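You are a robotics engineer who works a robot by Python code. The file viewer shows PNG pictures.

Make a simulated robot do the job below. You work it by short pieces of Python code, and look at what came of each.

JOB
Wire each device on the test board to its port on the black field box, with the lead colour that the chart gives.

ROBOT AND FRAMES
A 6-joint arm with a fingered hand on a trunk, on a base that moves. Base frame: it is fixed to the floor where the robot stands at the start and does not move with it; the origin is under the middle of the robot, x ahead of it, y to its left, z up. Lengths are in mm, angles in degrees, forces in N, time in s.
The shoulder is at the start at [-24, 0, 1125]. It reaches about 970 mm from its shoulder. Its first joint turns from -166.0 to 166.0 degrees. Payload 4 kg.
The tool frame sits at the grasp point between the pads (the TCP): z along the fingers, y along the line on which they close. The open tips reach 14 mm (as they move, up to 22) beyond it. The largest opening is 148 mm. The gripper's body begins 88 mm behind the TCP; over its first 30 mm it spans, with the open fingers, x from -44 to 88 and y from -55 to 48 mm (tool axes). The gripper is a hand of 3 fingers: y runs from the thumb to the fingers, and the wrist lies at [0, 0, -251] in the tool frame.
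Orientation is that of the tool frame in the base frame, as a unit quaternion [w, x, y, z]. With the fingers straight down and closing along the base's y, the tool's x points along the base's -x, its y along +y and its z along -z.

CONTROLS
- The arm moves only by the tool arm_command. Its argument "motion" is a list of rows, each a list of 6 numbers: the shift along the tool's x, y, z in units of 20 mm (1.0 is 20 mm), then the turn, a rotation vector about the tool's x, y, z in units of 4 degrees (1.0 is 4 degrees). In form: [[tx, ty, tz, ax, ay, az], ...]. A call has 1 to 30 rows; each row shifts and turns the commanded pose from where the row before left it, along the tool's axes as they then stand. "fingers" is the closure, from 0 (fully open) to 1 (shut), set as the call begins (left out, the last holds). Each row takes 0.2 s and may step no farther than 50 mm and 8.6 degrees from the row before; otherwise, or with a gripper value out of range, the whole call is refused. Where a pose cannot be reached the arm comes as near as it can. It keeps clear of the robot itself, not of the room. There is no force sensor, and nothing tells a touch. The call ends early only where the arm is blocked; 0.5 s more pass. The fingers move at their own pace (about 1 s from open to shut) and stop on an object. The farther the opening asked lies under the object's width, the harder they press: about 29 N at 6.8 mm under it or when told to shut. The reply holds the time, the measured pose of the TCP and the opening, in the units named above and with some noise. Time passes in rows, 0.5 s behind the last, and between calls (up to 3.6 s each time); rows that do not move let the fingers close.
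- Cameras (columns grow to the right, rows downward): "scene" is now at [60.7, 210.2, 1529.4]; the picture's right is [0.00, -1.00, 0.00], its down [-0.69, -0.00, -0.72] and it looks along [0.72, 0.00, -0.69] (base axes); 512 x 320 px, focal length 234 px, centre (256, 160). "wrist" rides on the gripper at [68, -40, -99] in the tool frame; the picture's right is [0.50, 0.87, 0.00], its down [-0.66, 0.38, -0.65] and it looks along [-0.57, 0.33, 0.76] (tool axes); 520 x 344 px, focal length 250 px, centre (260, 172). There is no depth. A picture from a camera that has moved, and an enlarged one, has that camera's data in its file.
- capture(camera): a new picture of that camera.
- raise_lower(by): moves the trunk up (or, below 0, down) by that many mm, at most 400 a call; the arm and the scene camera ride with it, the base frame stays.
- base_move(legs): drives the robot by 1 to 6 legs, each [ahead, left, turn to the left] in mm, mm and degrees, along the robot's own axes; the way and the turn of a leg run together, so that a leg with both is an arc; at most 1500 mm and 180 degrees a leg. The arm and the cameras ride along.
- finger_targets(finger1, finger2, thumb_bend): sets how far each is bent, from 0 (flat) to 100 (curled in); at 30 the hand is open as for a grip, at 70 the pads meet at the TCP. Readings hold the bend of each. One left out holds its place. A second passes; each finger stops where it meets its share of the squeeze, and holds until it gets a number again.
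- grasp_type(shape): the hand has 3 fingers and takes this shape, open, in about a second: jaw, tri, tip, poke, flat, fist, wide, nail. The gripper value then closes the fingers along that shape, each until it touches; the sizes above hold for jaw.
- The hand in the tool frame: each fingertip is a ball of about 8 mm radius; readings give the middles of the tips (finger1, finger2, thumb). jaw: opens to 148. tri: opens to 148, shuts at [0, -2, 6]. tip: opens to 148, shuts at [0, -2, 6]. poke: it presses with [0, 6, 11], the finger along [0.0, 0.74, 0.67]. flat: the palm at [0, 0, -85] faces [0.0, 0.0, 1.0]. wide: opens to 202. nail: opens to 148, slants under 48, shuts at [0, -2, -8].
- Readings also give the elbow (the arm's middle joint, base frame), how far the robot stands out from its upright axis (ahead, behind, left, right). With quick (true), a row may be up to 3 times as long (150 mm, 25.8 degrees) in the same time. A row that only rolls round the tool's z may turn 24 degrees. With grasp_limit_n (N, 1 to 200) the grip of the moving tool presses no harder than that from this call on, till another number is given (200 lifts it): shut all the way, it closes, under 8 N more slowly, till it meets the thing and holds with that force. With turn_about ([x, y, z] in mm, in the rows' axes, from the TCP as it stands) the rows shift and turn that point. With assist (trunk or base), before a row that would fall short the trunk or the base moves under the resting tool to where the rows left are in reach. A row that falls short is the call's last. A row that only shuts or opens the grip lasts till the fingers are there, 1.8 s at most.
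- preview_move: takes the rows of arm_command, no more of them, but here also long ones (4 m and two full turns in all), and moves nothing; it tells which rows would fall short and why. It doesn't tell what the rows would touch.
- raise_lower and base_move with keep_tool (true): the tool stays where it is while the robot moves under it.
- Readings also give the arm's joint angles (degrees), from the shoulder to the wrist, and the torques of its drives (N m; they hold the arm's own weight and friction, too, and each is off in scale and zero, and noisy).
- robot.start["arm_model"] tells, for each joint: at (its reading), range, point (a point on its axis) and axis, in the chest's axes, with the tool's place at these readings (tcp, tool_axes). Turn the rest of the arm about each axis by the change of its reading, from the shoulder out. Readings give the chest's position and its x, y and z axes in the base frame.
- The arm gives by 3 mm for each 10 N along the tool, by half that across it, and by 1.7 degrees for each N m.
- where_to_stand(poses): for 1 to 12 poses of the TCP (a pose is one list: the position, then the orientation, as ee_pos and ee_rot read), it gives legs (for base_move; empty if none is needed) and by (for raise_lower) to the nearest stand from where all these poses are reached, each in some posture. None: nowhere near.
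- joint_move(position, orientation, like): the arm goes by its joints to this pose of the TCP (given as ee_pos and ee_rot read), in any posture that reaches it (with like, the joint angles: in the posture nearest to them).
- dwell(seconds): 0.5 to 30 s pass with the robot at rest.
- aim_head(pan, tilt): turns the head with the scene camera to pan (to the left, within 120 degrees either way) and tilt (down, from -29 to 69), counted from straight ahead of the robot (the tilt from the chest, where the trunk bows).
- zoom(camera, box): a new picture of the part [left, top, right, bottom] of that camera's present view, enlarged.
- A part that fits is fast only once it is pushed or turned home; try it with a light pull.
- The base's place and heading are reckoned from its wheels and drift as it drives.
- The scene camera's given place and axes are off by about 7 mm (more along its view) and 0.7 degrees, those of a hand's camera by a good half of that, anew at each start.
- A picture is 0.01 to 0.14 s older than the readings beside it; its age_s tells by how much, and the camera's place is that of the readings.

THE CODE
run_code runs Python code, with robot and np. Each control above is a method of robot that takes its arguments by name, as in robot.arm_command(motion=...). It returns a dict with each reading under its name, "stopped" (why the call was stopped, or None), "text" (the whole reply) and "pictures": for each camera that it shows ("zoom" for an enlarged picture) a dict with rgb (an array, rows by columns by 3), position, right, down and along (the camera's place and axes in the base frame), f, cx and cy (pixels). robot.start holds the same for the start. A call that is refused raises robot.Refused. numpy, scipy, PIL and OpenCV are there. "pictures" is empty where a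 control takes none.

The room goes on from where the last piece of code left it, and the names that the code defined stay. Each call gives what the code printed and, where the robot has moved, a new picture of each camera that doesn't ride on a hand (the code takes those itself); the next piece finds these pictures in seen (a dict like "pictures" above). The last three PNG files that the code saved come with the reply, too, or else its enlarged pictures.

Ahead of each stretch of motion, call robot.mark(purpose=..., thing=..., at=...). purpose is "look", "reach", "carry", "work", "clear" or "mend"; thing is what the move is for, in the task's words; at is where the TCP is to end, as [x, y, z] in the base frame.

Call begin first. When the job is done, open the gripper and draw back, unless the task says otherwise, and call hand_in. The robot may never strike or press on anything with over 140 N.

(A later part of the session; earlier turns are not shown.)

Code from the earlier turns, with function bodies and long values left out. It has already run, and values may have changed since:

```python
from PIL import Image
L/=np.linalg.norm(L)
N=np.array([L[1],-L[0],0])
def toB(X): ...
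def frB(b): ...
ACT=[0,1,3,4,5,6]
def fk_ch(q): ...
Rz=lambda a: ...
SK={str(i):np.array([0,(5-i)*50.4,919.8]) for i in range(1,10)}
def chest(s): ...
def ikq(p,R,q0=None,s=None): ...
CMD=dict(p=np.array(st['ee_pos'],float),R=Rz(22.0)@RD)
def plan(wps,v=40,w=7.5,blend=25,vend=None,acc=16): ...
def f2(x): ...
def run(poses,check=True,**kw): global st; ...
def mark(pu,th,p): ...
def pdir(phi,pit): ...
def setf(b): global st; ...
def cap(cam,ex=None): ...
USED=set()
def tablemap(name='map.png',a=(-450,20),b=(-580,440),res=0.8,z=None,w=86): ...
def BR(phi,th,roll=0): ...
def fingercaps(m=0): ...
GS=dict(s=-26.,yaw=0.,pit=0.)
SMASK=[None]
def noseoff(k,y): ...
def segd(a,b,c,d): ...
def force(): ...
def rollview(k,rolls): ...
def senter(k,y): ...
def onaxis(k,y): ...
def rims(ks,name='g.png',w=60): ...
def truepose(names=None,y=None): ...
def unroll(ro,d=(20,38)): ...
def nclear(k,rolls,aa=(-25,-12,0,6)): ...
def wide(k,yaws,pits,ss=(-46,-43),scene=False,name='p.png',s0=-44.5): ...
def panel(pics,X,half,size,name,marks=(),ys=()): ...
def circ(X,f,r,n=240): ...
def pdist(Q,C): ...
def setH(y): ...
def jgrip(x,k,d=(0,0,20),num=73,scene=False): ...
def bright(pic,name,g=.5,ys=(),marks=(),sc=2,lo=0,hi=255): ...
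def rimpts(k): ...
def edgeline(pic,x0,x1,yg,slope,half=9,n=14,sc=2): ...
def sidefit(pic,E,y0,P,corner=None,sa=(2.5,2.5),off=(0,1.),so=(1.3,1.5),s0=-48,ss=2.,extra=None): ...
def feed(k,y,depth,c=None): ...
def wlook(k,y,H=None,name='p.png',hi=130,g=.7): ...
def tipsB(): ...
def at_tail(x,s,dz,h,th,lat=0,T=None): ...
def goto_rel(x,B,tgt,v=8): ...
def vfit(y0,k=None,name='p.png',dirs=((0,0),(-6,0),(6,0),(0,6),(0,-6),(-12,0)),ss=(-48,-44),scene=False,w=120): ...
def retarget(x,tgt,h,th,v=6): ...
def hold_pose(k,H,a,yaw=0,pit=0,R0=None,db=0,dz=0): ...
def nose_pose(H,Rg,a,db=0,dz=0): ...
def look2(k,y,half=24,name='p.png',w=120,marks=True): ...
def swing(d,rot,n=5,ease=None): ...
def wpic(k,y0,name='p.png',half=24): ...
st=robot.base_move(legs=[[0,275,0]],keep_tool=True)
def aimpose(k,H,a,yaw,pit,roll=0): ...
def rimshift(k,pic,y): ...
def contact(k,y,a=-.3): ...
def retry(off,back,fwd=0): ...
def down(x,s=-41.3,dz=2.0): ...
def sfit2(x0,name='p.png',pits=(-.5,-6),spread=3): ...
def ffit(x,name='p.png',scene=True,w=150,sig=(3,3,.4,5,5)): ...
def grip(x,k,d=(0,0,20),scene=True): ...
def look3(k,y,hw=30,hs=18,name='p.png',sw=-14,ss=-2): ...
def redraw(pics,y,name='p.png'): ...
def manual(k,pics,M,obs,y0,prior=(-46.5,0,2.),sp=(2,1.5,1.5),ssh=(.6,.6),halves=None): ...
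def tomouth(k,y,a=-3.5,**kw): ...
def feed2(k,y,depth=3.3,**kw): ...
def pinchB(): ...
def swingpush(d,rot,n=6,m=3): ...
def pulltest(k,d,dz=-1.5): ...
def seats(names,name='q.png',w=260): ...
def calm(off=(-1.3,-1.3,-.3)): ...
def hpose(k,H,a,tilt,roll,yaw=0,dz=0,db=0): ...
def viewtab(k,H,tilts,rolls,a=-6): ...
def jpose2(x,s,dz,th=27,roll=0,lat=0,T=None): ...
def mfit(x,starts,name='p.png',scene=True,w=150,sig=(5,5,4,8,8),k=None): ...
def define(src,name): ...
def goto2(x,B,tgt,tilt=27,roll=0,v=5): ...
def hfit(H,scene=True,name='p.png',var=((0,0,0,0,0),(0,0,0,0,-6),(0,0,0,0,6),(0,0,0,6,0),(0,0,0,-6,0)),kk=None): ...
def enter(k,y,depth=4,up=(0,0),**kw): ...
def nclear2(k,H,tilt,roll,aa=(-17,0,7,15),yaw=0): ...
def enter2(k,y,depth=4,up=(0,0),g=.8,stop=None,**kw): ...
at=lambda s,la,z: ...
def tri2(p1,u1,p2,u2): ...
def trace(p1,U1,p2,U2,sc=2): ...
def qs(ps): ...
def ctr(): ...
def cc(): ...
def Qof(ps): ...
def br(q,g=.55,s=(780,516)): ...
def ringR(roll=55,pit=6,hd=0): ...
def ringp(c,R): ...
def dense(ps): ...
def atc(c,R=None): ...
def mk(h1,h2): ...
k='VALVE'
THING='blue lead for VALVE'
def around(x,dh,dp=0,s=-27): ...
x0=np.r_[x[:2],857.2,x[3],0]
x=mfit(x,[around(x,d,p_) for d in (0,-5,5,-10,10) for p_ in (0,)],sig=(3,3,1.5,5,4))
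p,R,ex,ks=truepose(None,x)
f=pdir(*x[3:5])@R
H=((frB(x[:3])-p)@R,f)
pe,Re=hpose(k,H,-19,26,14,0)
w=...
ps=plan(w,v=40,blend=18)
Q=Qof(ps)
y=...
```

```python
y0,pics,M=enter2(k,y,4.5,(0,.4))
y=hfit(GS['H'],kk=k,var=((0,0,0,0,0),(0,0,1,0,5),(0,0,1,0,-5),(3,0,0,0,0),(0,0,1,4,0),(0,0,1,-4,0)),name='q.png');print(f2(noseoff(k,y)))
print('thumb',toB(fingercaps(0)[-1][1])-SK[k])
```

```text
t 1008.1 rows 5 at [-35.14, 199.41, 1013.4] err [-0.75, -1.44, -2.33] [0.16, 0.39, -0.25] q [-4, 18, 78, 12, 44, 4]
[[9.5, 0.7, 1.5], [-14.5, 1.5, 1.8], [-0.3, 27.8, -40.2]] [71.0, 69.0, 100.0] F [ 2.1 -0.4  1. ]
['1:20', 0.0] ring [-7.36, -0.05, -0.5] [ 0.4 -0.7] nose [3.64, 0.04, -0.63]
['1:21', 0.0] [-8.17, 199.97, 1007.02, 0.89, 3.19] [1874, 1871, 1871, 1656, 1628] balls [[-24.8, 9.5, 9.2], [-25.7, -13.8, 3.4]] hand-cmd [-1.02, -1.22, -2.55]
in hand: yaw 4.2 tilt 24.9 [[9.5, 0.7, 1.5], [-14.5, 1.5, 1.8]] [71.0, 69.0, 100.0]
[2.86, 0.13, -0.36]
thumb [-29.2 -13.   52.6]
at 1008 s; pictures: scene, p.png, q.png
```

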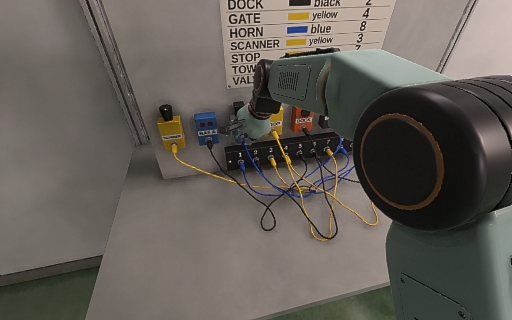

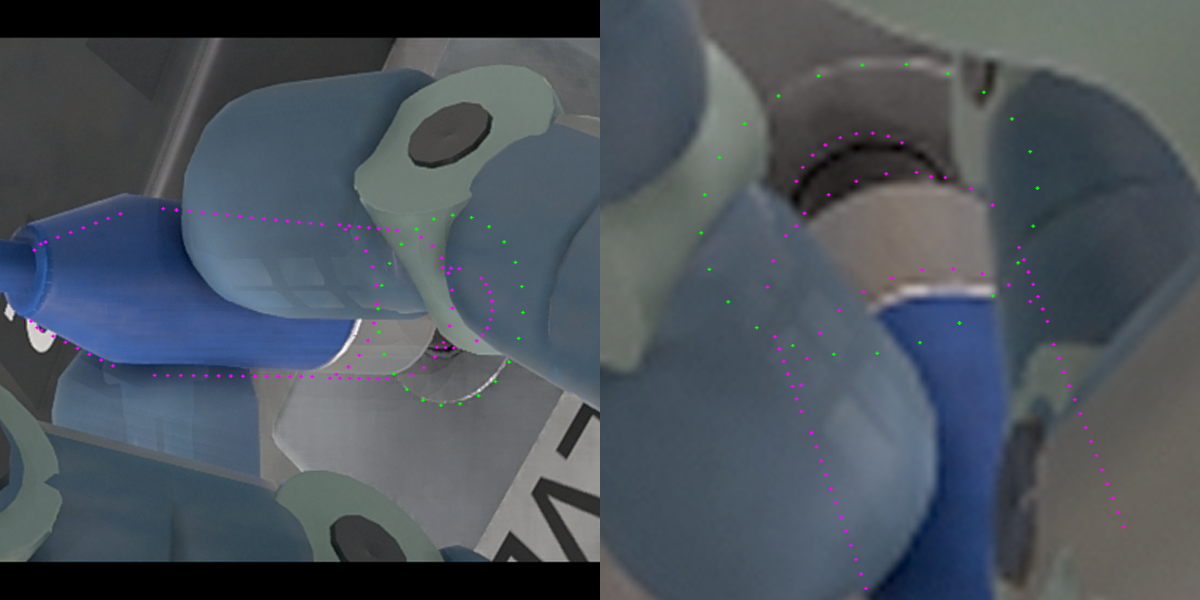

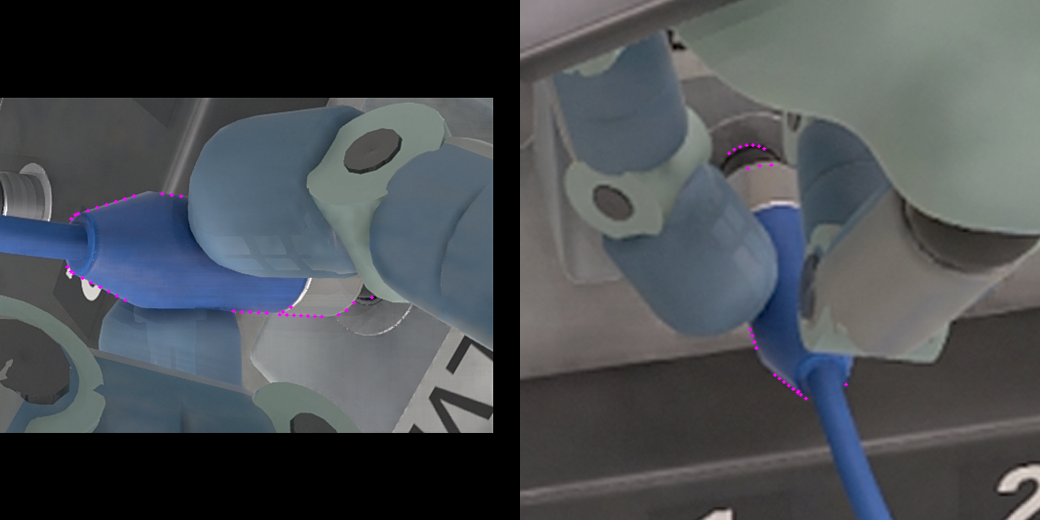

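```python
mark('work',THING,CMD['p']+8*N)
swingpush((7.5,0,1.6),(0,0,0),n=3,m=2)
y=hfit(GS['H'],kk=k,var=((0,0,0,0,0),(2,0,1,0,0),(4,0,1,0,0),(2,0,2,0,3),(4,0,3,0,3)),name='q.png');print(f2(noseoff(k,y)))
print('thumb',toB(fingercaps(0)[-1][1])-SK[k])
pics,M=look3(k,y)
```

```text
t 1009.0 rows 3 at [-30.2, 199.91, 1015.5] err [-2.72, -0.93, -1.22] [0.22, 0.42, -0.19] q [-4, 19, 76, 12, 46, 4]
[[9.8, -2.3, 2.4], [-13.4, -1.5, 2.0], [-0.3, 27.8, -40.2]] [71.0, 70.0, 100.0] F [ 5.6 -0.   0.9]
['1:23', 0.0] [-6.3, 200.53, 1008.55, 2.26, -0.34] [1485, 1482, 1436, 1374, 1370] balls [[-23.7, 10.1, 6.9], [-25.0, -12.5, 1.9]] hand-cmd [-3.05, -1.51, -1.27]
in hand: yaw 4.6 tilt 28.7 [[9.8, -2.3, 2.4], [-13.4, -1.5, 2.0]] [71.0, 70.0, 100.0]
[4.74, 0.96, 0.49]
thumb [-23.6 -12.5  55.3]
['1:23', 0.0] ring [-6.25, 0.52, 0.55] [ 2.3 -0.3] nose [4.74, 0.96, 0.49]
at 1009 s; pictures: scene, q.png, p.png
```

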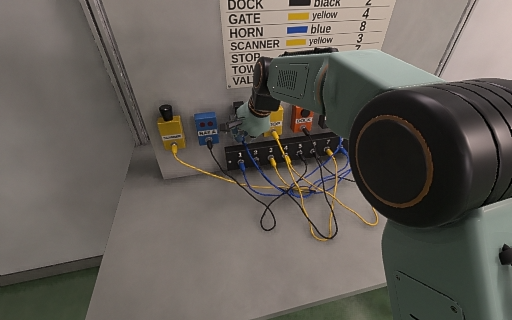

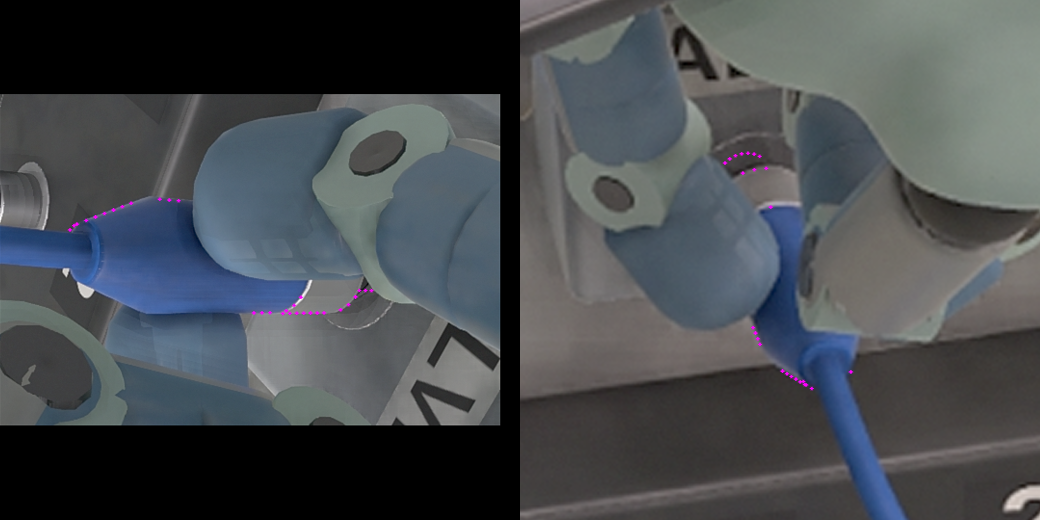

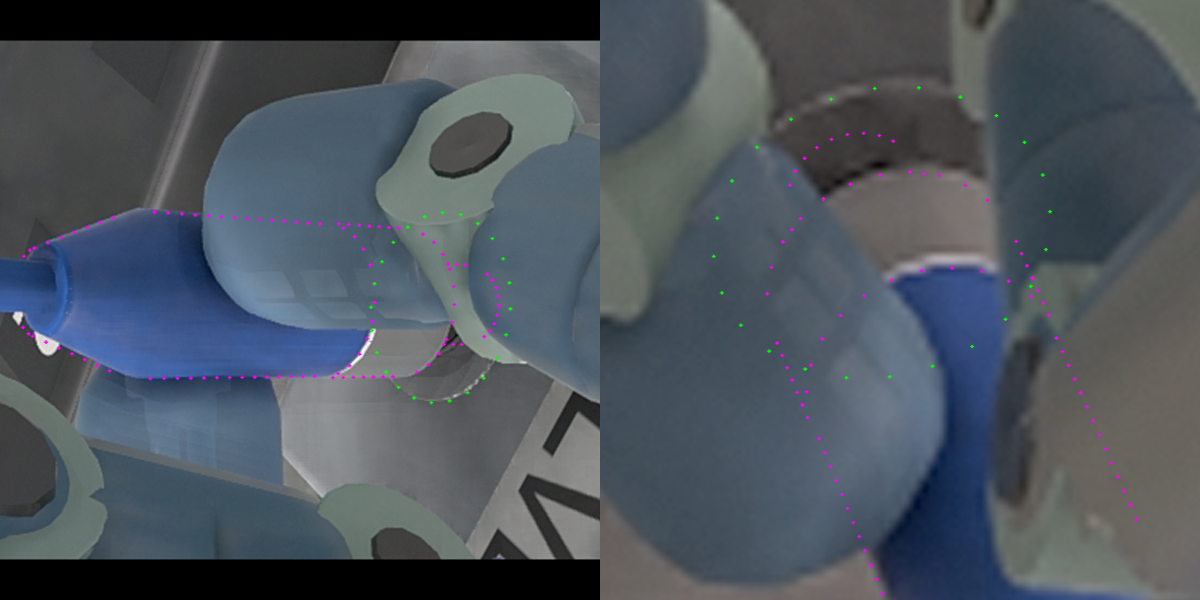

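```python
swingpush((2.6,.3,-.3),(0,0,0),n=1,m=1)
y=hfit(GS['H'],kk=k,var=((0,0,0,0,0),(2,0,1,0,0),(4,0,1,0,0),(2,0,2,0,3),(4,0,3,0,3)),name='q.png');print(f2(noseoff(k,y)))
print('thumb',toB(fingercaps(0)[-1][1])-SK[k])
Rr=ringR(32,4)
best=[]
def mk(h1,h2): return [ringp((-40,2,24),CMD['R']),ringp((-58,4,40),BR(h1,40,0)@Rz(4)),ringp((-68,5,40),BR(h2,68,0)@Rz(22)),ringp((-66,6,36),Rr)]
for h1 in np.arange(3,15,1.):
  for h2 in np.arange(3,15,1.):
    ps=plan(mk(h1,h2),v=30,w=7.5,blend=10);Q=Qof(dense(ps));best.append((np.abs(np.diff(Q[:,3])).max(),h1,h2))
best.sort();print(best[:3]);_,h1,h2=best[0];w=mk(h1,h2)
qs(plan(w,v=30,w=7.5,blend=10))
```

```text
t 1009.7 rows 1 at [-27.77, 199.8, 1016.6] err [-2.84, -1.48, -0.58] [0.14, 0.1, -0.27] q [-4, 19, 75, 12, 46, 4]
[[10.0, -4.0, 0.8], [-14.3, -3.2, 0.6], [-0.3, 27.8, -40.2]] [72.0, 70.0, 100.0] F [ 6.6 -0.1  0.8]
['1:24', 0.0] [-5.12, 198.86, 1006.06, -0.69, -3.42] [1652, 1645, 1589, 1559, 1551] balls [[-25.9, 10.9, 8.8], [-25.7, -12.8, 3.4]] hand-cmd [-3.39, -1.6, -0.89]
in hand: yaw 1.0 tilt 31.2 [[10.0, -4.0, 0.8], [-14.3, -3.2, 0.6]] [72.0, 70.0, 100.0]
[5.91, -1.28, -2.59]
thumb [-21.4 -12.7  55.7]
[(np.float64(3.971308807994513), np.float64(9.0), np.float64(8.0)), (np.float64(4.358142883539579), np.float64(7.0), np.float64(9.0)), (np.float64(5.453664492418661), np.float64(5.0), np.float64(10.0))]
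[[-4, 18, 75, 12, 46, 4, 0], [-5, 15, 79, 10, 45, 4, 0], [-7, 11, 85, 5, 38, 4, 0], [-9, 8, 91, -1, 30, 5, 0], [-8, 5, 98, -1, 20, 7, 0], [-8, 3, 104, 1, 9, 9, 0], [-8, 2, 109, -1, -1, 15, 0], [-9, 2, 114, 4, -11, 14, 0], [-10, 3, 118, 8, -22, 15, 0], [-11, 4, 121, 12, -33, 15, 0], [-13, 7, 123, 15, -43, 17, 0], [-14, 9, 123, 17, -50, 18, 0], [-14, 10, 124, 18, -53, 19, 0]]
at 1010 s; pictures: scene, q.png
```

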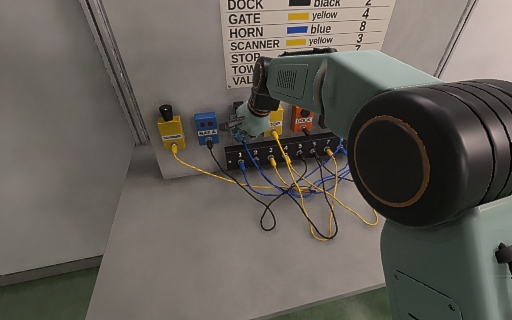

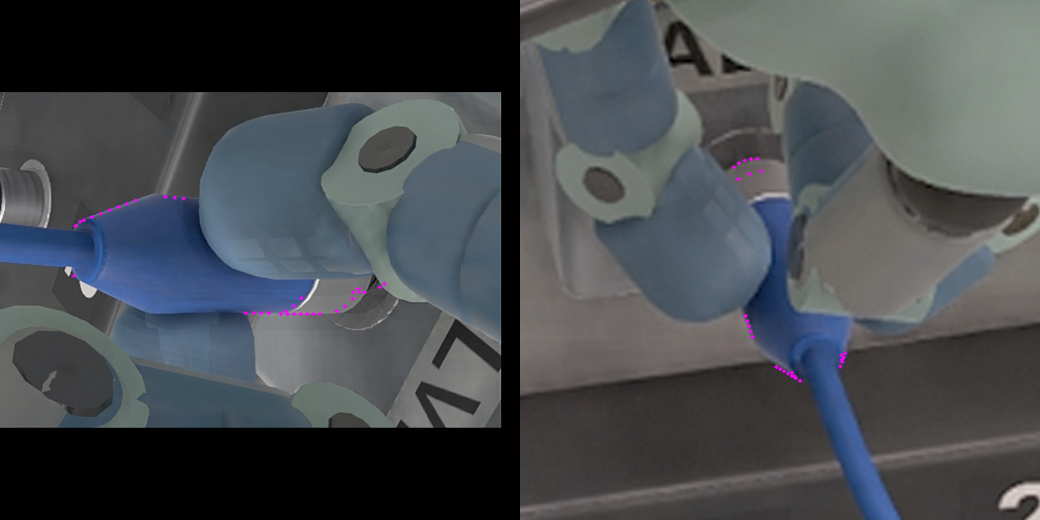

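```python
mark('work',THING,w[-1][0])
run(plan([(CMD['p']-4.5*N+[0,0,-1],CMD['R'])],v=5));print(force())
setf([63,63,None])
_=look3(k,np.r_[SK[k]+[-4.5,0,0],0,0],name='r.png')
w=mk(h1,h2);ps=plan(w,v=30,w=7.5,blend=10);Q=Qof(dense(ps));print(np.abs(np.diff(Q[:,3])).max())
run(ps)
setf([56,56,50])
print(ctr(),force())
SMASK[0]=k
y=mfit(np.r_[SK[k]+[-4.5,0,-.5],0,3],[np.r_[SK[k]+[-4.5,0,0],0,0],np.r_[SK[k]+[-4.5,0,-.5],2,3],np.r_[SK[k]+[-6,0,-.8],3,5]],sig=(2,.5,.5,4,4),w=130,name='q.png')
SMASK[0]=None
print(f2(y[:3]-SK[k]),'tail',f2(toB(frB(y[:3])-44*pdir(*y[3:5]))-SK[k]))
W0=cap('wrist');Image.fromarray(np.asarray(W0['rgb'])).resize((1040,688)).save('p.png')
```

```text
t 1010.1 rows 1 at [-29.55, 200.73, 1014.8] err [-0.65, -0.92, -0.69] [0.14, -0.14, -0.31] q [-4, 18, 76, 12, 45, 4]
[1.7 0.1 0. ]
bend [63.0, 63.0, 100.0] tips [[18.8, 10.0, 5.6], [-19.3, 10.4, 5.2], [0.1, 28.4, -38.3]] 
['1:23', 0.0] ring [-4.5, 0.0, 0.0] [0. 0.] nose [6.5, 0.0, 0.0]
5.057001079867206
t 1014.1 rows 13 at [-72.97, 205.84, 1042.9] err [-0.75, -1.99, -2.1] [0.01, 0.1, -0.06] q [-14, 10, 124, 18, -53, 19]
bend [56.0, 56.0, 59.0] tips [[29.1, 16.9, 5.5], [-28.3, 17.1, 6.0], [0.7, -20.4, 0.2]] 
[-66.8   5.5  35.1] [-4.1  1.1  1.1]
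[] [-4.09, 200.0, 1007.48, 1.88, 0.96] [1488, 1487, 1485] balls [[-59.3, 23.3, 66.3], [-63.1, -25.5, 36.2]] hand-cmd [-0.78, -1.96, -2.21]
[-4.04, -0.0, -0.52] tail [-48.01, -1.45, -1.26]
at 1015 s; pictures: scene, r.png, q.png, p.png
```

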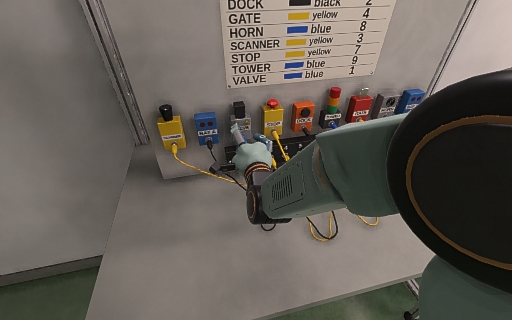

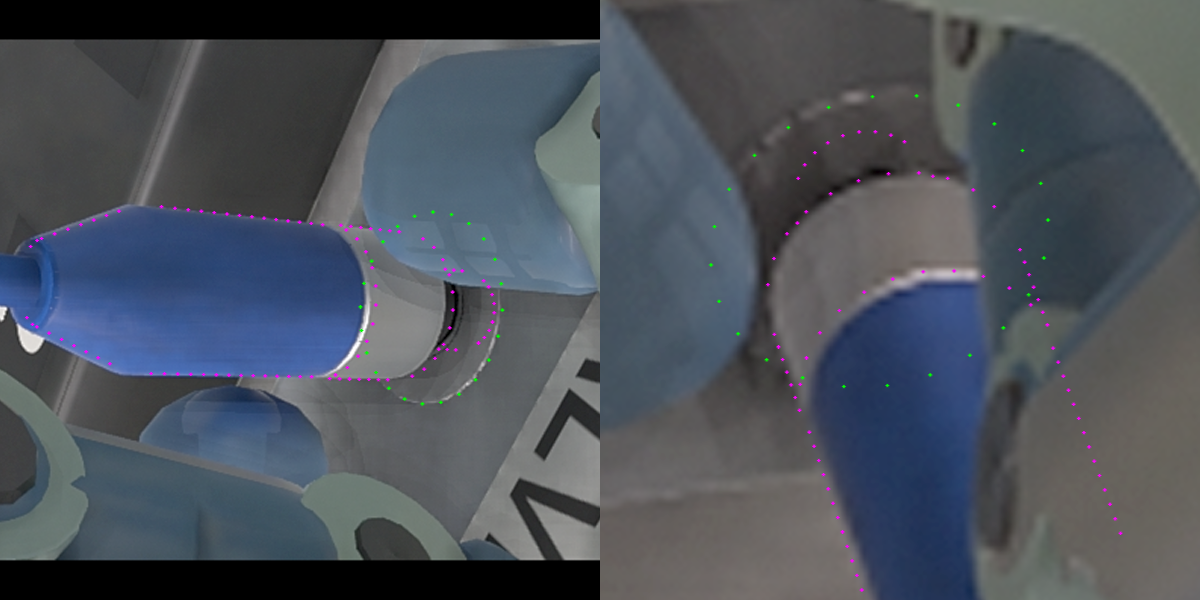

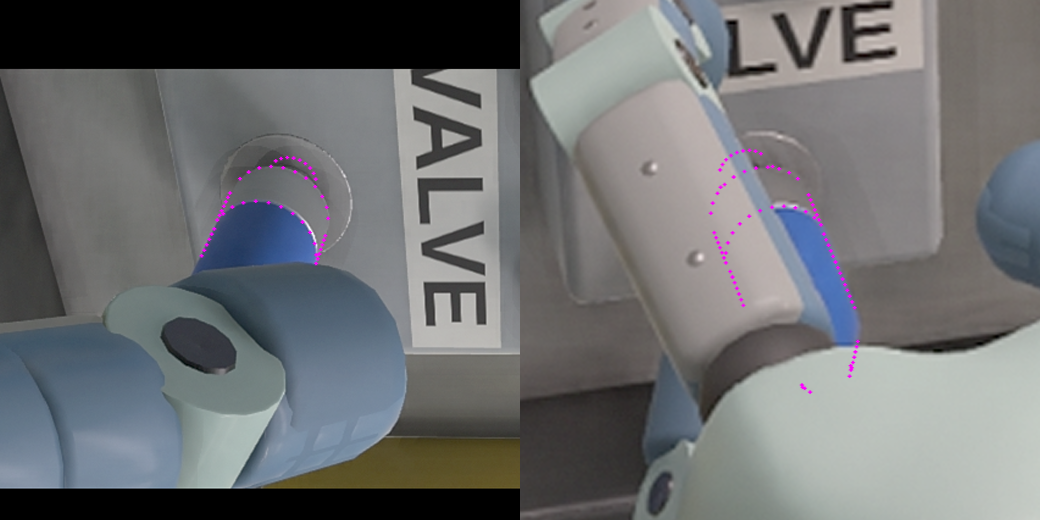

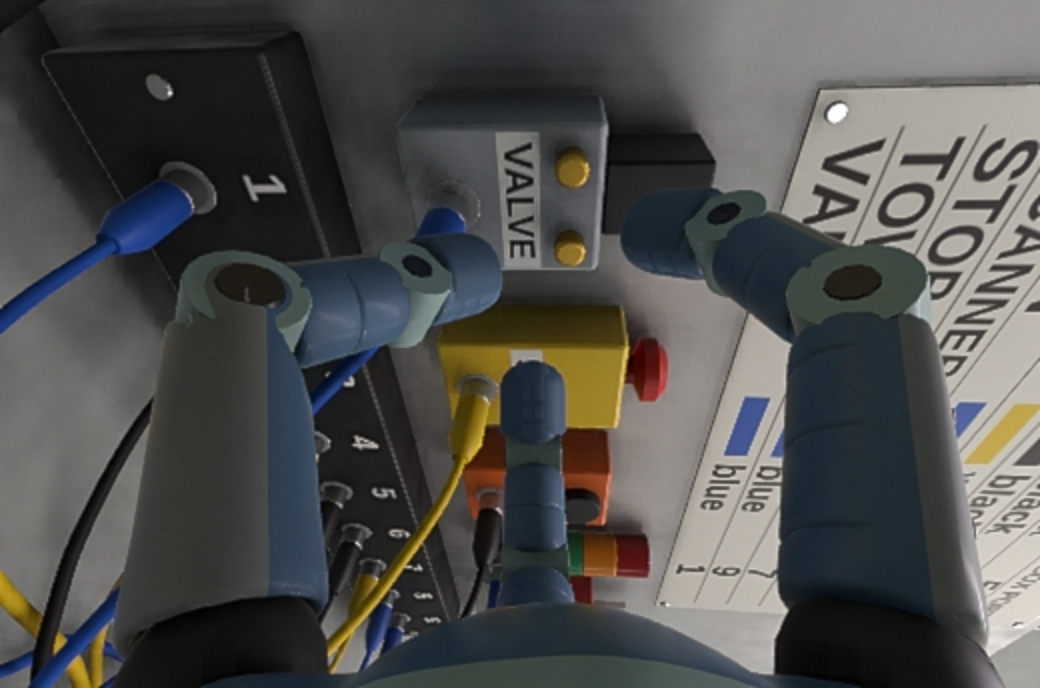

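```python
setf([None,None,51])
c0=ctr();R0=ringR(32,0)
w=[atc((-54,6,12),ringR(32,2)),atc((-42,-1.5,-1.6),R0)]
mark('work',THING,w[-1][0])
run(plan(w,v=14,blend=5));print(ctr())
GS['tq']=np.array(st['joint torques'])
setf([63,63,62])
SMASK[0]=k
y=mfit(y,[y,np.r_[SK[k]+[-4.5,0,-.5],2,3],np.r_[SK[k]+[-6,0,-.8],3,5]],sig=(2,.3,.3,4,4),w=130,name='q.png')
SMASK[0]=None
print(f2(y[:3]-SK[k]),'s37',f2(toB(frB(y[:3])-37*pdir(*y[3:5]))-SK[k]),ctr(),cc())
W0=cap('wrist');Image.fromarray(np.asarray(W0['rgb'])).resize((1040,688)).save('p.png')
```

```text
bend [56.0, 56.0, 51.0] tips [[29.1, 16.9, 5.5], [-28.3, 17.1, 6.0], [0.4, -43.0, 6.3]] 
t 1017.5 rows 4 at [-47.44, 198.84, 1007.2] err [-0.05, -1.55, -0.87] [-0.04, 0.08, -0.04] q [-12, 19, 121, 14, -62, 23]
[-41.9  -1.6  -1. ]
bend [63.0, 63.0, 62.0] tips [[19.0, 11.1, 5.9], [-17.9, 10.9, 6.1], [0.2, -22.9, 6.0]] 
['1:25', 0.01] [-4.53, 199.6, 1007.18, 1.23, 0.87] [3667, 3632, 3630] balls [[-37.6, 9.9, 19.9], [-38.4, -21.3, 0.2]] hand-cmd [-1.28, -2.01, -1.56]
[-4.48, -0.41, -0.81] s37 [-41.47, -1.2, -1.37] [-42.5  -1.5  -0.9] (array([-42.5,  -0.5,  -1.4]), 22.0)
at 1018 s; pictures: scene, q.png, p.png
```

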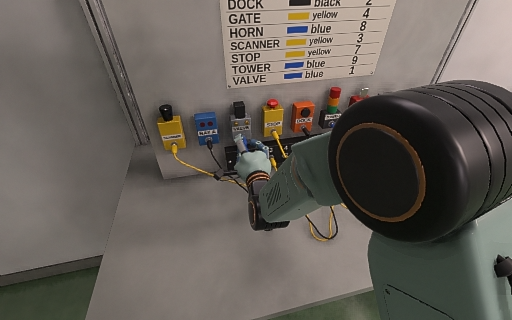

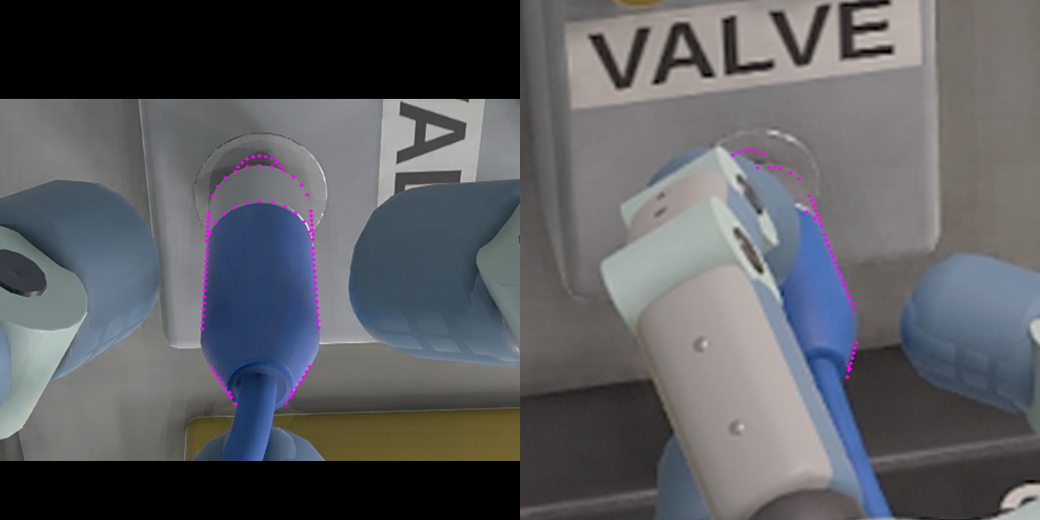

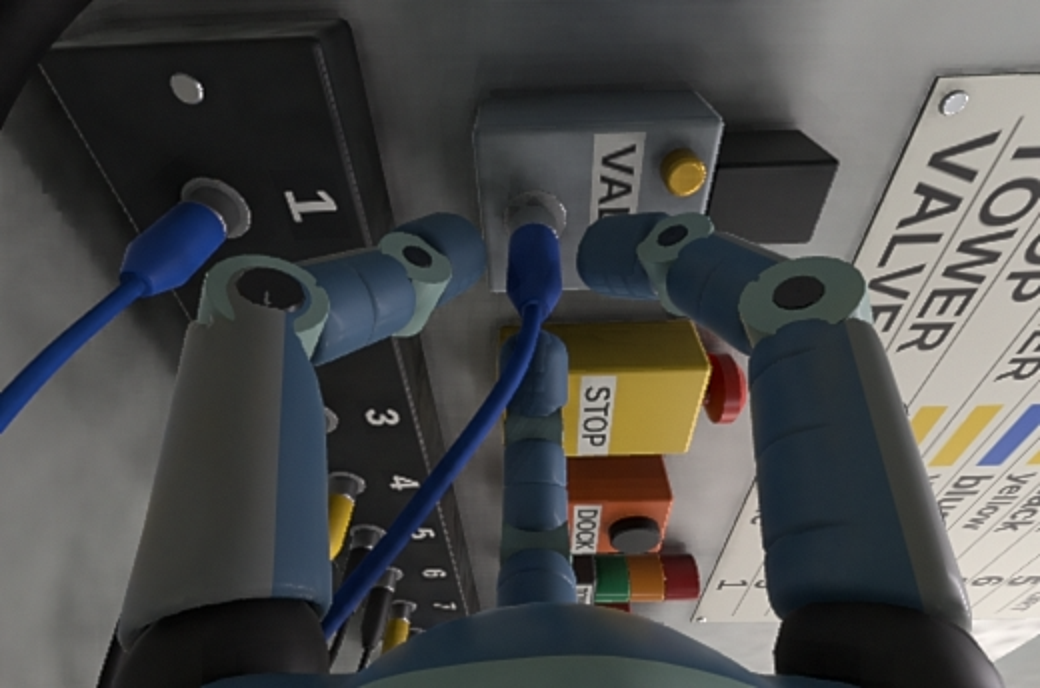

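```python
setf([66.3,66.3,66.3]);print(cc(),force())
setf([100,100,69.2]);print(cc(),force())
_=look3(k,np.r_[SK[k]+[-.3,0,0],0,0],hw=40,hs=30,sw=-24,ss=-16)
```

```text
bend [66.0, 66.0, 66.0] tips [[13.2, 8.3, 6.5], [-13.3, 8.5, 5.5], [0.3, -15.5, 5.4]] 
(array([-42.7,  -1.7,  -0.9]), 15.6) [ 0.6 -0.2 -0.2]
bend [70.0, 70.0, 70.0] tips [[8.3, 7.8, 2.9], [-6.9, 7.3, 3.2], [0.7, -10.7, 6.5]] 
(array([-44.9,  -0.3,  -1.4]), 10.7) [ 3.6 -1.   1.3]
['1:25', 0.01] ring [-0.3, 0.0, 0.0] [0. 0.] nose [10.7, 0.0, 0.0]
at 1020 s; pictures: scene, p.png
```

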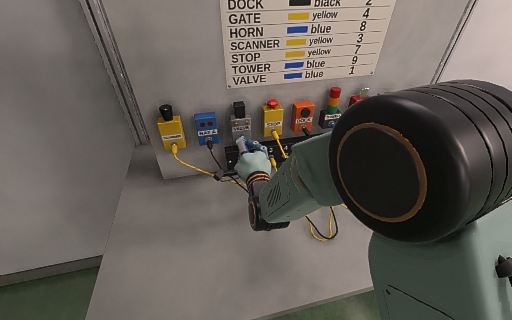

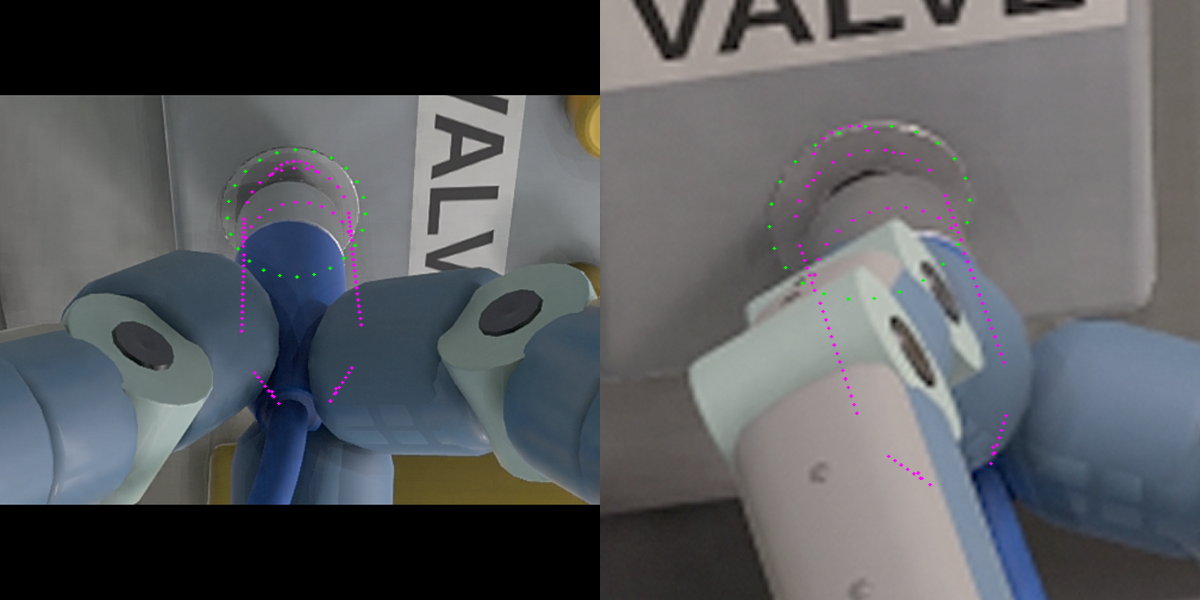

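```python
p0=CMD['p'].copy()
mark('work',THING,p0+10*N)
run([(p0+a*N+.2*u*L+[0,0,.2*u],R0) for a,u in ((1.5,.5),(4,1),(6.5,1))])
print(cc(),force(),st['bend'],st['fingertips'])
_=look3(k,np.r_[SK[k]+[-.3,0,0],0,0],hw=40,hs=30,sw=-24,ss=-16)
```

```text
t 1021.5 rows 3 at [-45.39, 200.18, 1007.4] err [-4.29, -0.97, -0.88] [-0.14, 0.05, 0.01] q [-12, 19, 120, 14, -62, 23]
(array([-42.1,  -1.4,  -0.6]), 10.5) [11.4 -0.7  0.2] [70.0, 70.0, 69.0] [[6.7, 9.0, 2.9], [-6.9, 8.8, 3.4], [-0.3, -9.5, 5.3]]
['1:24', 0.01] ring [-0.3, 0.0, 0.0] [0. 0.] nose [10.7, 0.0, 0.0]
at 1021 s; pictures: scene, p.png
```

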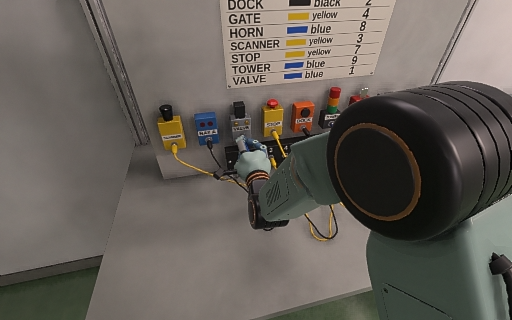

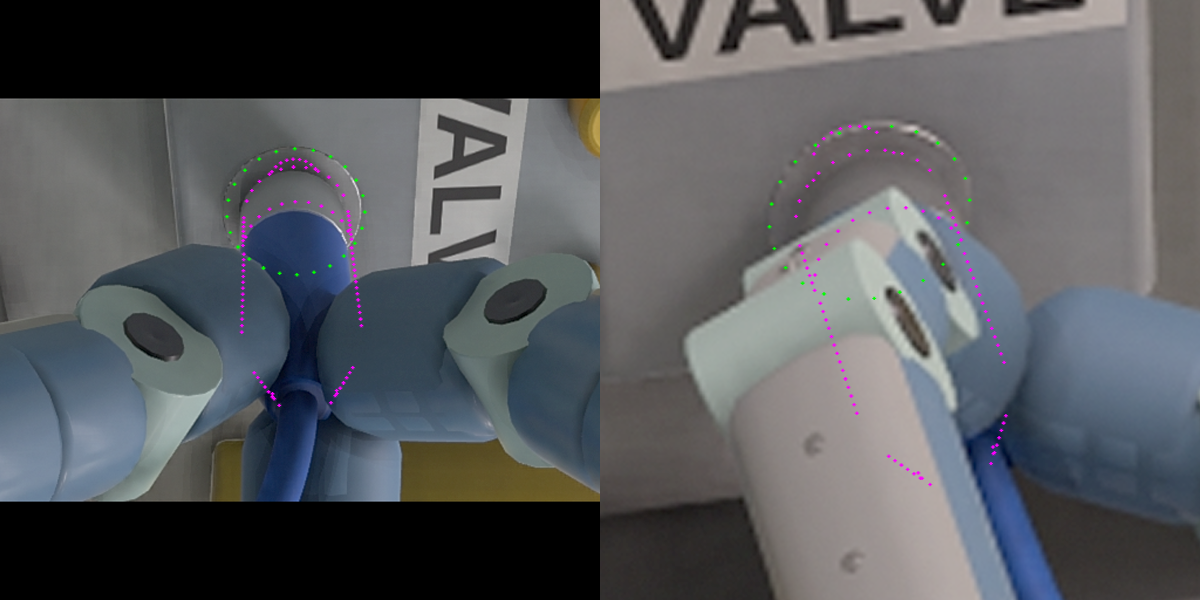

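```python
p0=CMD['p'].copy()
run([(p0+a*N+1.0*u*L,R0) for a,u in ((1.5,.6),(3.5,1))])
print(cc(),force(),st['bend'],st['fingertips'])
_=look3(k,np.r_[SK[k]+[-.3,0,0],0,0],hw=40,hs=30,sw=-24,ss=-16)
```

```text
t 1022.1 rows 2 at [-44.24, 199.83, 1006.6] err [-6.53, -2.01, -1.32] [-0.09, 0.08, -0.07] q [-12, 19, 120, 14, -62, 23]
(array([-40.4,  -0.8,  -1. ]), 10.5) [13.8  0.1  0. ] [70.0, 70.0, 69.0] [[6.7, 9.0, 2.9], [-6.9, 8.8, 3.4], [-0.3, -9.5, 5.3]]
['1:25', 0.01] ring [-0.3, 0.0, 0.0] [0. 0.] nose [10.7, 0.0, 0.0]
at 1022 s; pictures: scene, p.png
```

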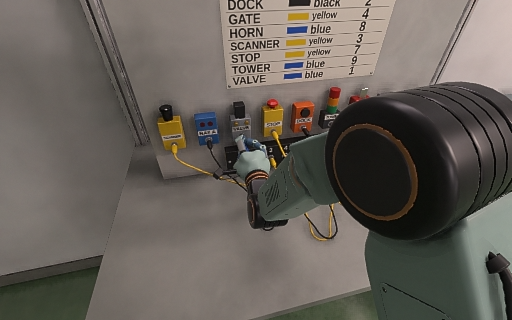

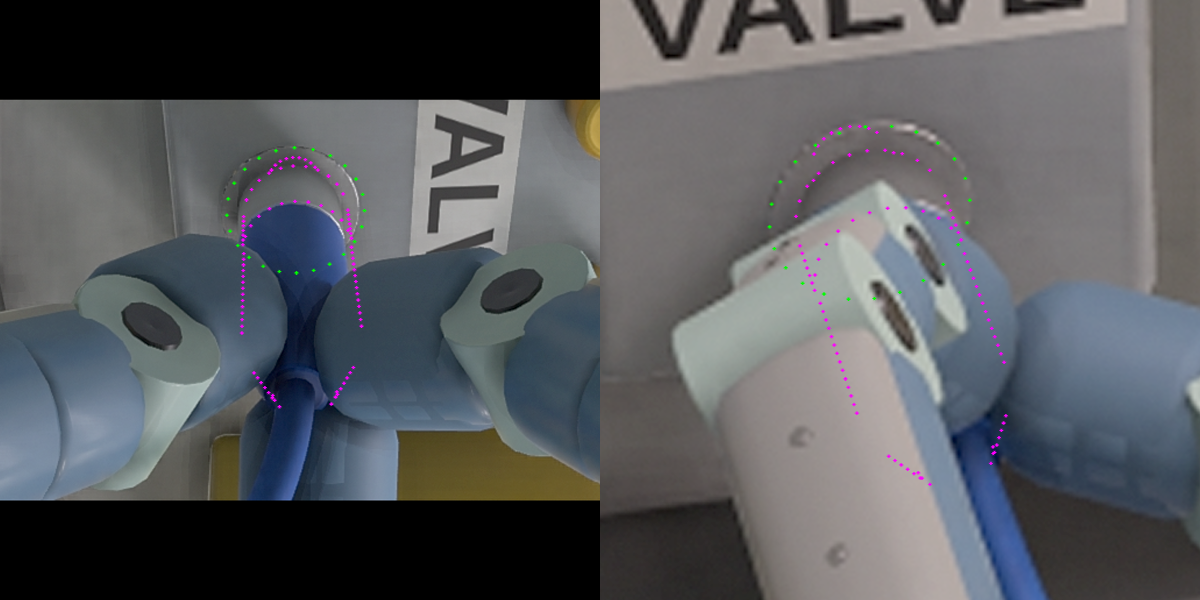

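```python
p0=CMD['p'].copy()
run([(p0+1.8*N,R0)])
print(cc(),force())
_=look3(k,np.r_[SK[k]+[-.3,0,0],0,0],hw=40,hs=30,sw=-24,ss=-16,name='q.png')
setf([63,63,63]);c0=ctr();print(c0)
run(plan([atc((-26,-.5,-.2))],v=6));print(ctr())
GS['tq']=np.array(st['joint torques'])
setf([69.5,69.5,68.6]);print(cc(),force())
p0=CMD['p'].copy();mark('work',THING,p0-5*N)
run(plan([(p0-5*N,R0)],v=4))
print(cc(),force())
_=look3(k,np.r_[SK[k]+[-.3,0,0],0,0],hw=40,hs=30,sw=-24,ss=-16)
```

```text
t 1022.4 rows 1 at [-45.41, 199.86, 1007.4] err [-8.87, -1.47, -0.66] [-0.13, 0.08, -0.05] q [-12, 19, 120, 14, -62, 23]
(array([-40.9,  -0.1,  -0.6]), 10.5) [18.7  0.2 -0.4]
['1:24', 0.01] ring [-0.3, 0.0, 0.0] [0. 0.] nose [10.7, 0.0, 0.0]
bend [63.0, 63.0, 62.0] tips [[18.0, 10.4, 5.2], [-19.4, 10.9, 5.5], [-0.6, -21.5, 6.4]] 
[-30.5   0.2  -1. ]
t 1024.0 rows 1 at [-31.97, 200.08, 1008.3] err [-0.65, -0.98, -0.42] [-0.08, 0.04, -0.0] q [-12, 20, 118, 14, -60, 23]
[-26.6  -0.7  -0.2]
bend [67.0, 67.0, 68.0] tips [[10.8, 5.5, 7.8], [-10.6, 6.2, 7.4], [-0.3, -12.7, 6.3]] 
(array([-25.6,  -0.7,  -0. ]), 12.4) [ 1.3 -0.4 -0.3]
t 1025.8 rows 2 at [-33.23, 199.61, 1007.3] err [3.07, -1.34, -1.57] [-0.03, -0.0, -0.05] q [-12, 20, 118, 14, -61, 23]
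(array([-26.1,  -0.9,  -0.8]), 12.4) [-9.8 -0.4 -1. ]
['1:24', 0.01] ring [-0.3, 0.0, 0.0] [0. 0.] nose [10.7, 0.0, 0.0]
at 1026 s; pictures: scene, q.png, p.png
```

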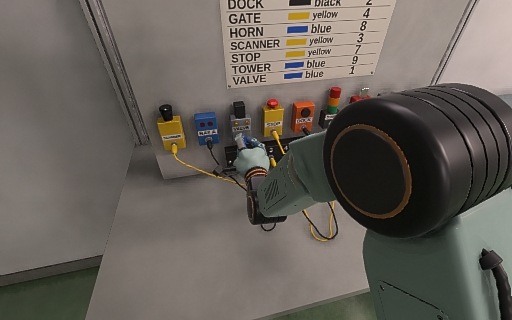

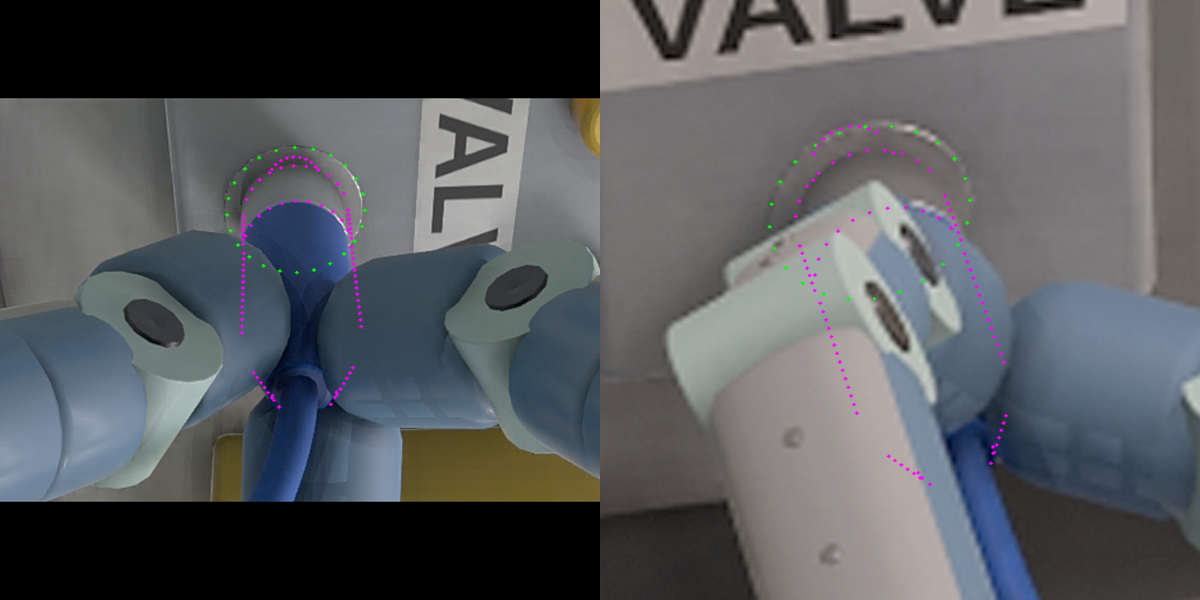

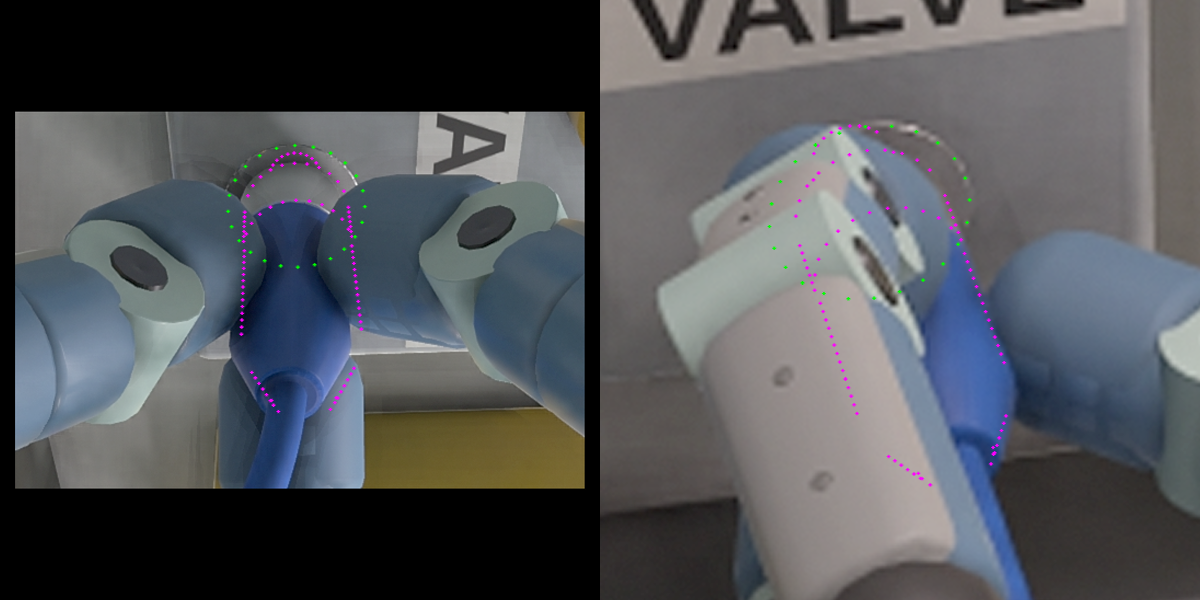

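```python
USED.add('VALVE')
print(toB(st['elbow']) if 'elbow' in st else st.keys())
Image.open('p.png').resize((240,120)).save('p.png')
```

```text
[-482.6  145.7 1288.6]
at 1026 s; pictures: p.png
```

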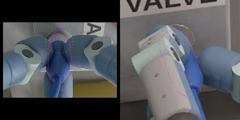

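```python
C0=cap('scene')['position'];cp_,cR_=chest(st)
def vis(p,R,q0):
    q,e=ikq(p,R,q0);t,_,pts=fk_ch(q);P=[cp_+cR_@a for a in pts]
    caps=[(P[1],P[3],80),(P[3],P[4],70),(P[4],P[5],60),(P[5],p-R@[0,0,110],55),(p-R@[0,0,70],p-R@[0,0,20],85)]
    cl={n:min(segd(frB(SK[n])-10*N,C0,a,b)-r for a,b,r in caps) for n in SK}
    return q,e,cl
out=[]
for a in (-200,-260,-320):
  for b in (-350,-250,-150,0,200,350,450,520):
    for z in (1000,1080,1160):
      hd=np.degrees(np.arctan2(b-112,a+690))
      R=Rz(hd)@ringR(20,0);p=frB([a,b,z]);q,e,cl=vis(p,R,st['joint angles'])
      if e<1: out.append((sum(v<0 for v in cl.values()),round(min(cl.values())),a,b,z,q[ACT].round().astype(int).tolist(),[n for n in cl if cl[n]<0]))
out.sort(key=lambda o:(o[0],-o[1]))
for o in out[:14]: print(o)
Image.open('p.png').save('p.png')
```

```text
(np.int64(0), 73, -320, -350, 1000, [50, 18, 134, 2, -69, 28], [])
(np.int64(0), 71, -320, -350, 1080, [52, 6, 132, 0, -55, 29], [])
(np.int64(0), 67, -260, -350, 1160, [50, 2, 119, -3, -39, 31], [])
(np.int64(0), 67, -320, -350, 1160, [54, -3, 126, -3, -41, 32], [])
(np.int64(0), 66, -260, -350, 1080, [48, 10, 124, 0, -52, 29], [])
(np.int64(0), 64, -320, -250, 1080, [45, -4, 144, 0, -59, 28], [])
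(np.int64(0), 62, -260, -350, 1000, [46, 21, 126, 2, -65, 28], [])
(np.int64(0), 57, -320, -250, 1160, [48, -14, 138, -4, -42, 31], [])
(np.int64(0), 56, -320, -250, 1000, [43, 11, 147, 2, -76, 27], [])
(np.int64(0), 51, -200, -350, 1000, [43, 24, 118, 2, -60, 27], [])
(np.int64(0), 47, -260, -250, 1000, [39, 14, 139, 2, -72, 27], [])
(np.int64(0), 47, -320, -150, 1000, [33, 6, 157, 3, -82, 26], [])
(np.int64(0), 45, -200, -350, 1160, [46, 7, 111, -3, -37, 30], [])
(np.int64(0), 42, -320, 0, 1000, [15, 1, 168, 2, -90, 23], [])
at 1026 s; pictures: p.png
```

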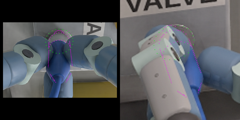

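```python
for a,b,z in ((-230,-120,1070),(-230,-160,1070),(-230,-200,1070),(-250,-200,1070),(-230,-240,1070)):
    hd=np.degrees(np.arctan2(b-112,a+690));q,e,cl=vis(frB([a,b,z]),Rz(hd)@ringR(25,10),st['joint angles']);print(a,b,z,round(hd),q[ACT].round(),round(min(cl.values())),round(e,1))
c0=ctr()
w1=[atc((-54,4,6)),atc((-78,12,30)),atc((-105,10,62),ringR(30,8))]
ps1=plan(w1,v=24,blend=8,vend=14);qs(ps1)
sv=dict(CMD);stq=st['joint angles'];Q1=Qof(ps1);CMD['p'],CMD['R']=ps1[-1]
qq=np.array(stq,float);qq[ACT]=Q1[-1,:6];st['joint angles']=qq.tolist()
w2=[(frB([-170,110,1095]),Rz(0)@ringR(28,10)),(frB([-200,-60,1095]),Rz(-19)@ringR(26,10)),(frB([-240,-210,1080]),Rz(-35)@ringR(25,10))]
ps2=plan(w2,v=42,blend=30);qs(ps2)
CMD.update(sv);st['joint angles']=stq
Image.open('p.png').save('p.png')
```

```text
-230 -120 1070 -27 [ 28. -10. 141.  -2. -42.  32.] -7 0.0
-230 -160 1070 -31 [ 32.  -7. 138.  -3. -41.  33.] -6 0.0
-230 -200 1070 -34 [ 36.  -4. 135.  -3. -41.  34.] -7 0.0
-250 -200 1070 -35 [ 37.  -6. 138.  -3. -41.  34.] 6 0.0
-230 -240 1070 -37 [ 39.  -1. 131.  -3. -40.  34.] 1 0.0
[[-13, 19, 120, 14, -62, 23, 0], [-14, 16, 123, 15, -63, 22, 0], [-15, 13, 126, 17, -62, 21, 0], [-16, 10, 128, 19, -59, 19, 0], [-17, 4, 129, 22, -52, 15, 0], [-17, 0, 129, 25, -45, 11, 0]]
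[[-16, -1, 130, 24, -45, 12, 0], [-13, -4, 132, 20, -43, 14, 0], [-8, -9, 135, 12, -40, 19, 0], [-1, -13, 138, 3, -37, 26, 0], [5, -14, 139, -1, -36, 29, 0], [9, -14, 139, -2, -36, 30, 0], [14, -14, 139, -3, -36, 32, 0], [19, -14, 139, -4, -37, 33, 0], [24, -12, 138, -4, -37, 34, 0], [28, -11, 138, -5, -38, 35, 0], [32, -9, 137, -6, -38, 35, 0], [35, -7, 136, -5, -39, 36, 0], [37, -6, 135, -5, -39, 36, 0], [38, -5, 135, -5, -39, 36, 0]]
at 1026 s; pictures: p.png
```

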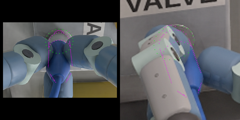

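```python
w2=[(frB([-170,110,1095]),Rz(0)@ringR(28,10)),(frB([-205,-60,1095]),Rz(-19)@ringR(26,10)),(frB([-265,-250,1075]),Rz(-40)@ringR(25,10))]
mark('clear',THING,w2[-1][0])
setf([54,54,52])
run(ps1);print(ctr())
ps2=plan(w2,v=42,blend=30);Q=Qof(ps2);print(Q.min(0).round(),Q.max(0).round())
run(ps2,fingers=0)
print(st['bend'],st.get('opening'))
names=['SCANNER','BAY A','VALVE','STOP','DOCK','TOWER','GATE','HORN','BAY B']
print(list(SK))
import os
seats([n for n in SK],name='q.png',w=300)
if os.path.exists('t.png'): os.remove('t.png')
tablemap()
```

```text
bend [56.0, 56.0, 52.0] tips [[29.0, 15.8, 5.7], [-28.8, 16.2, 6.0], [0.1, -40.0, 6.9]] 
t 1028.4 rows 6 at [-113.35, 211.25, 1069.7] err [-0.12, -0.73, -2.69] [0.23, -0.01, -0.2] q [-17, 0, 129, 25, -46, 11]
[-107.5   11.2   61.3]
[-16. -15. 130.  -6. -45.  12.   0.] [ 42.  -1. 140.  24. -36.  36.   0.]
t 1031.9 rows 15 at [-267.62, -248.24, 1073.0] err [-2.6, 1.35, -0.93] [-0.15, -0.02, -0.13] q [42, -4, 135, -4, -40, 36]
[30.0, 30.0, 30.0] None
['1', '2', '3', '4', '5', '6', '7', '8', '9', 'SCANNER', 'BAYA', 'VALVE', 'STOP', 'DOCK', 'TOWER', 'GATE', 'HORN', 'BAYB']
at 1032 s; pictures: scene, q.png, map.png
```

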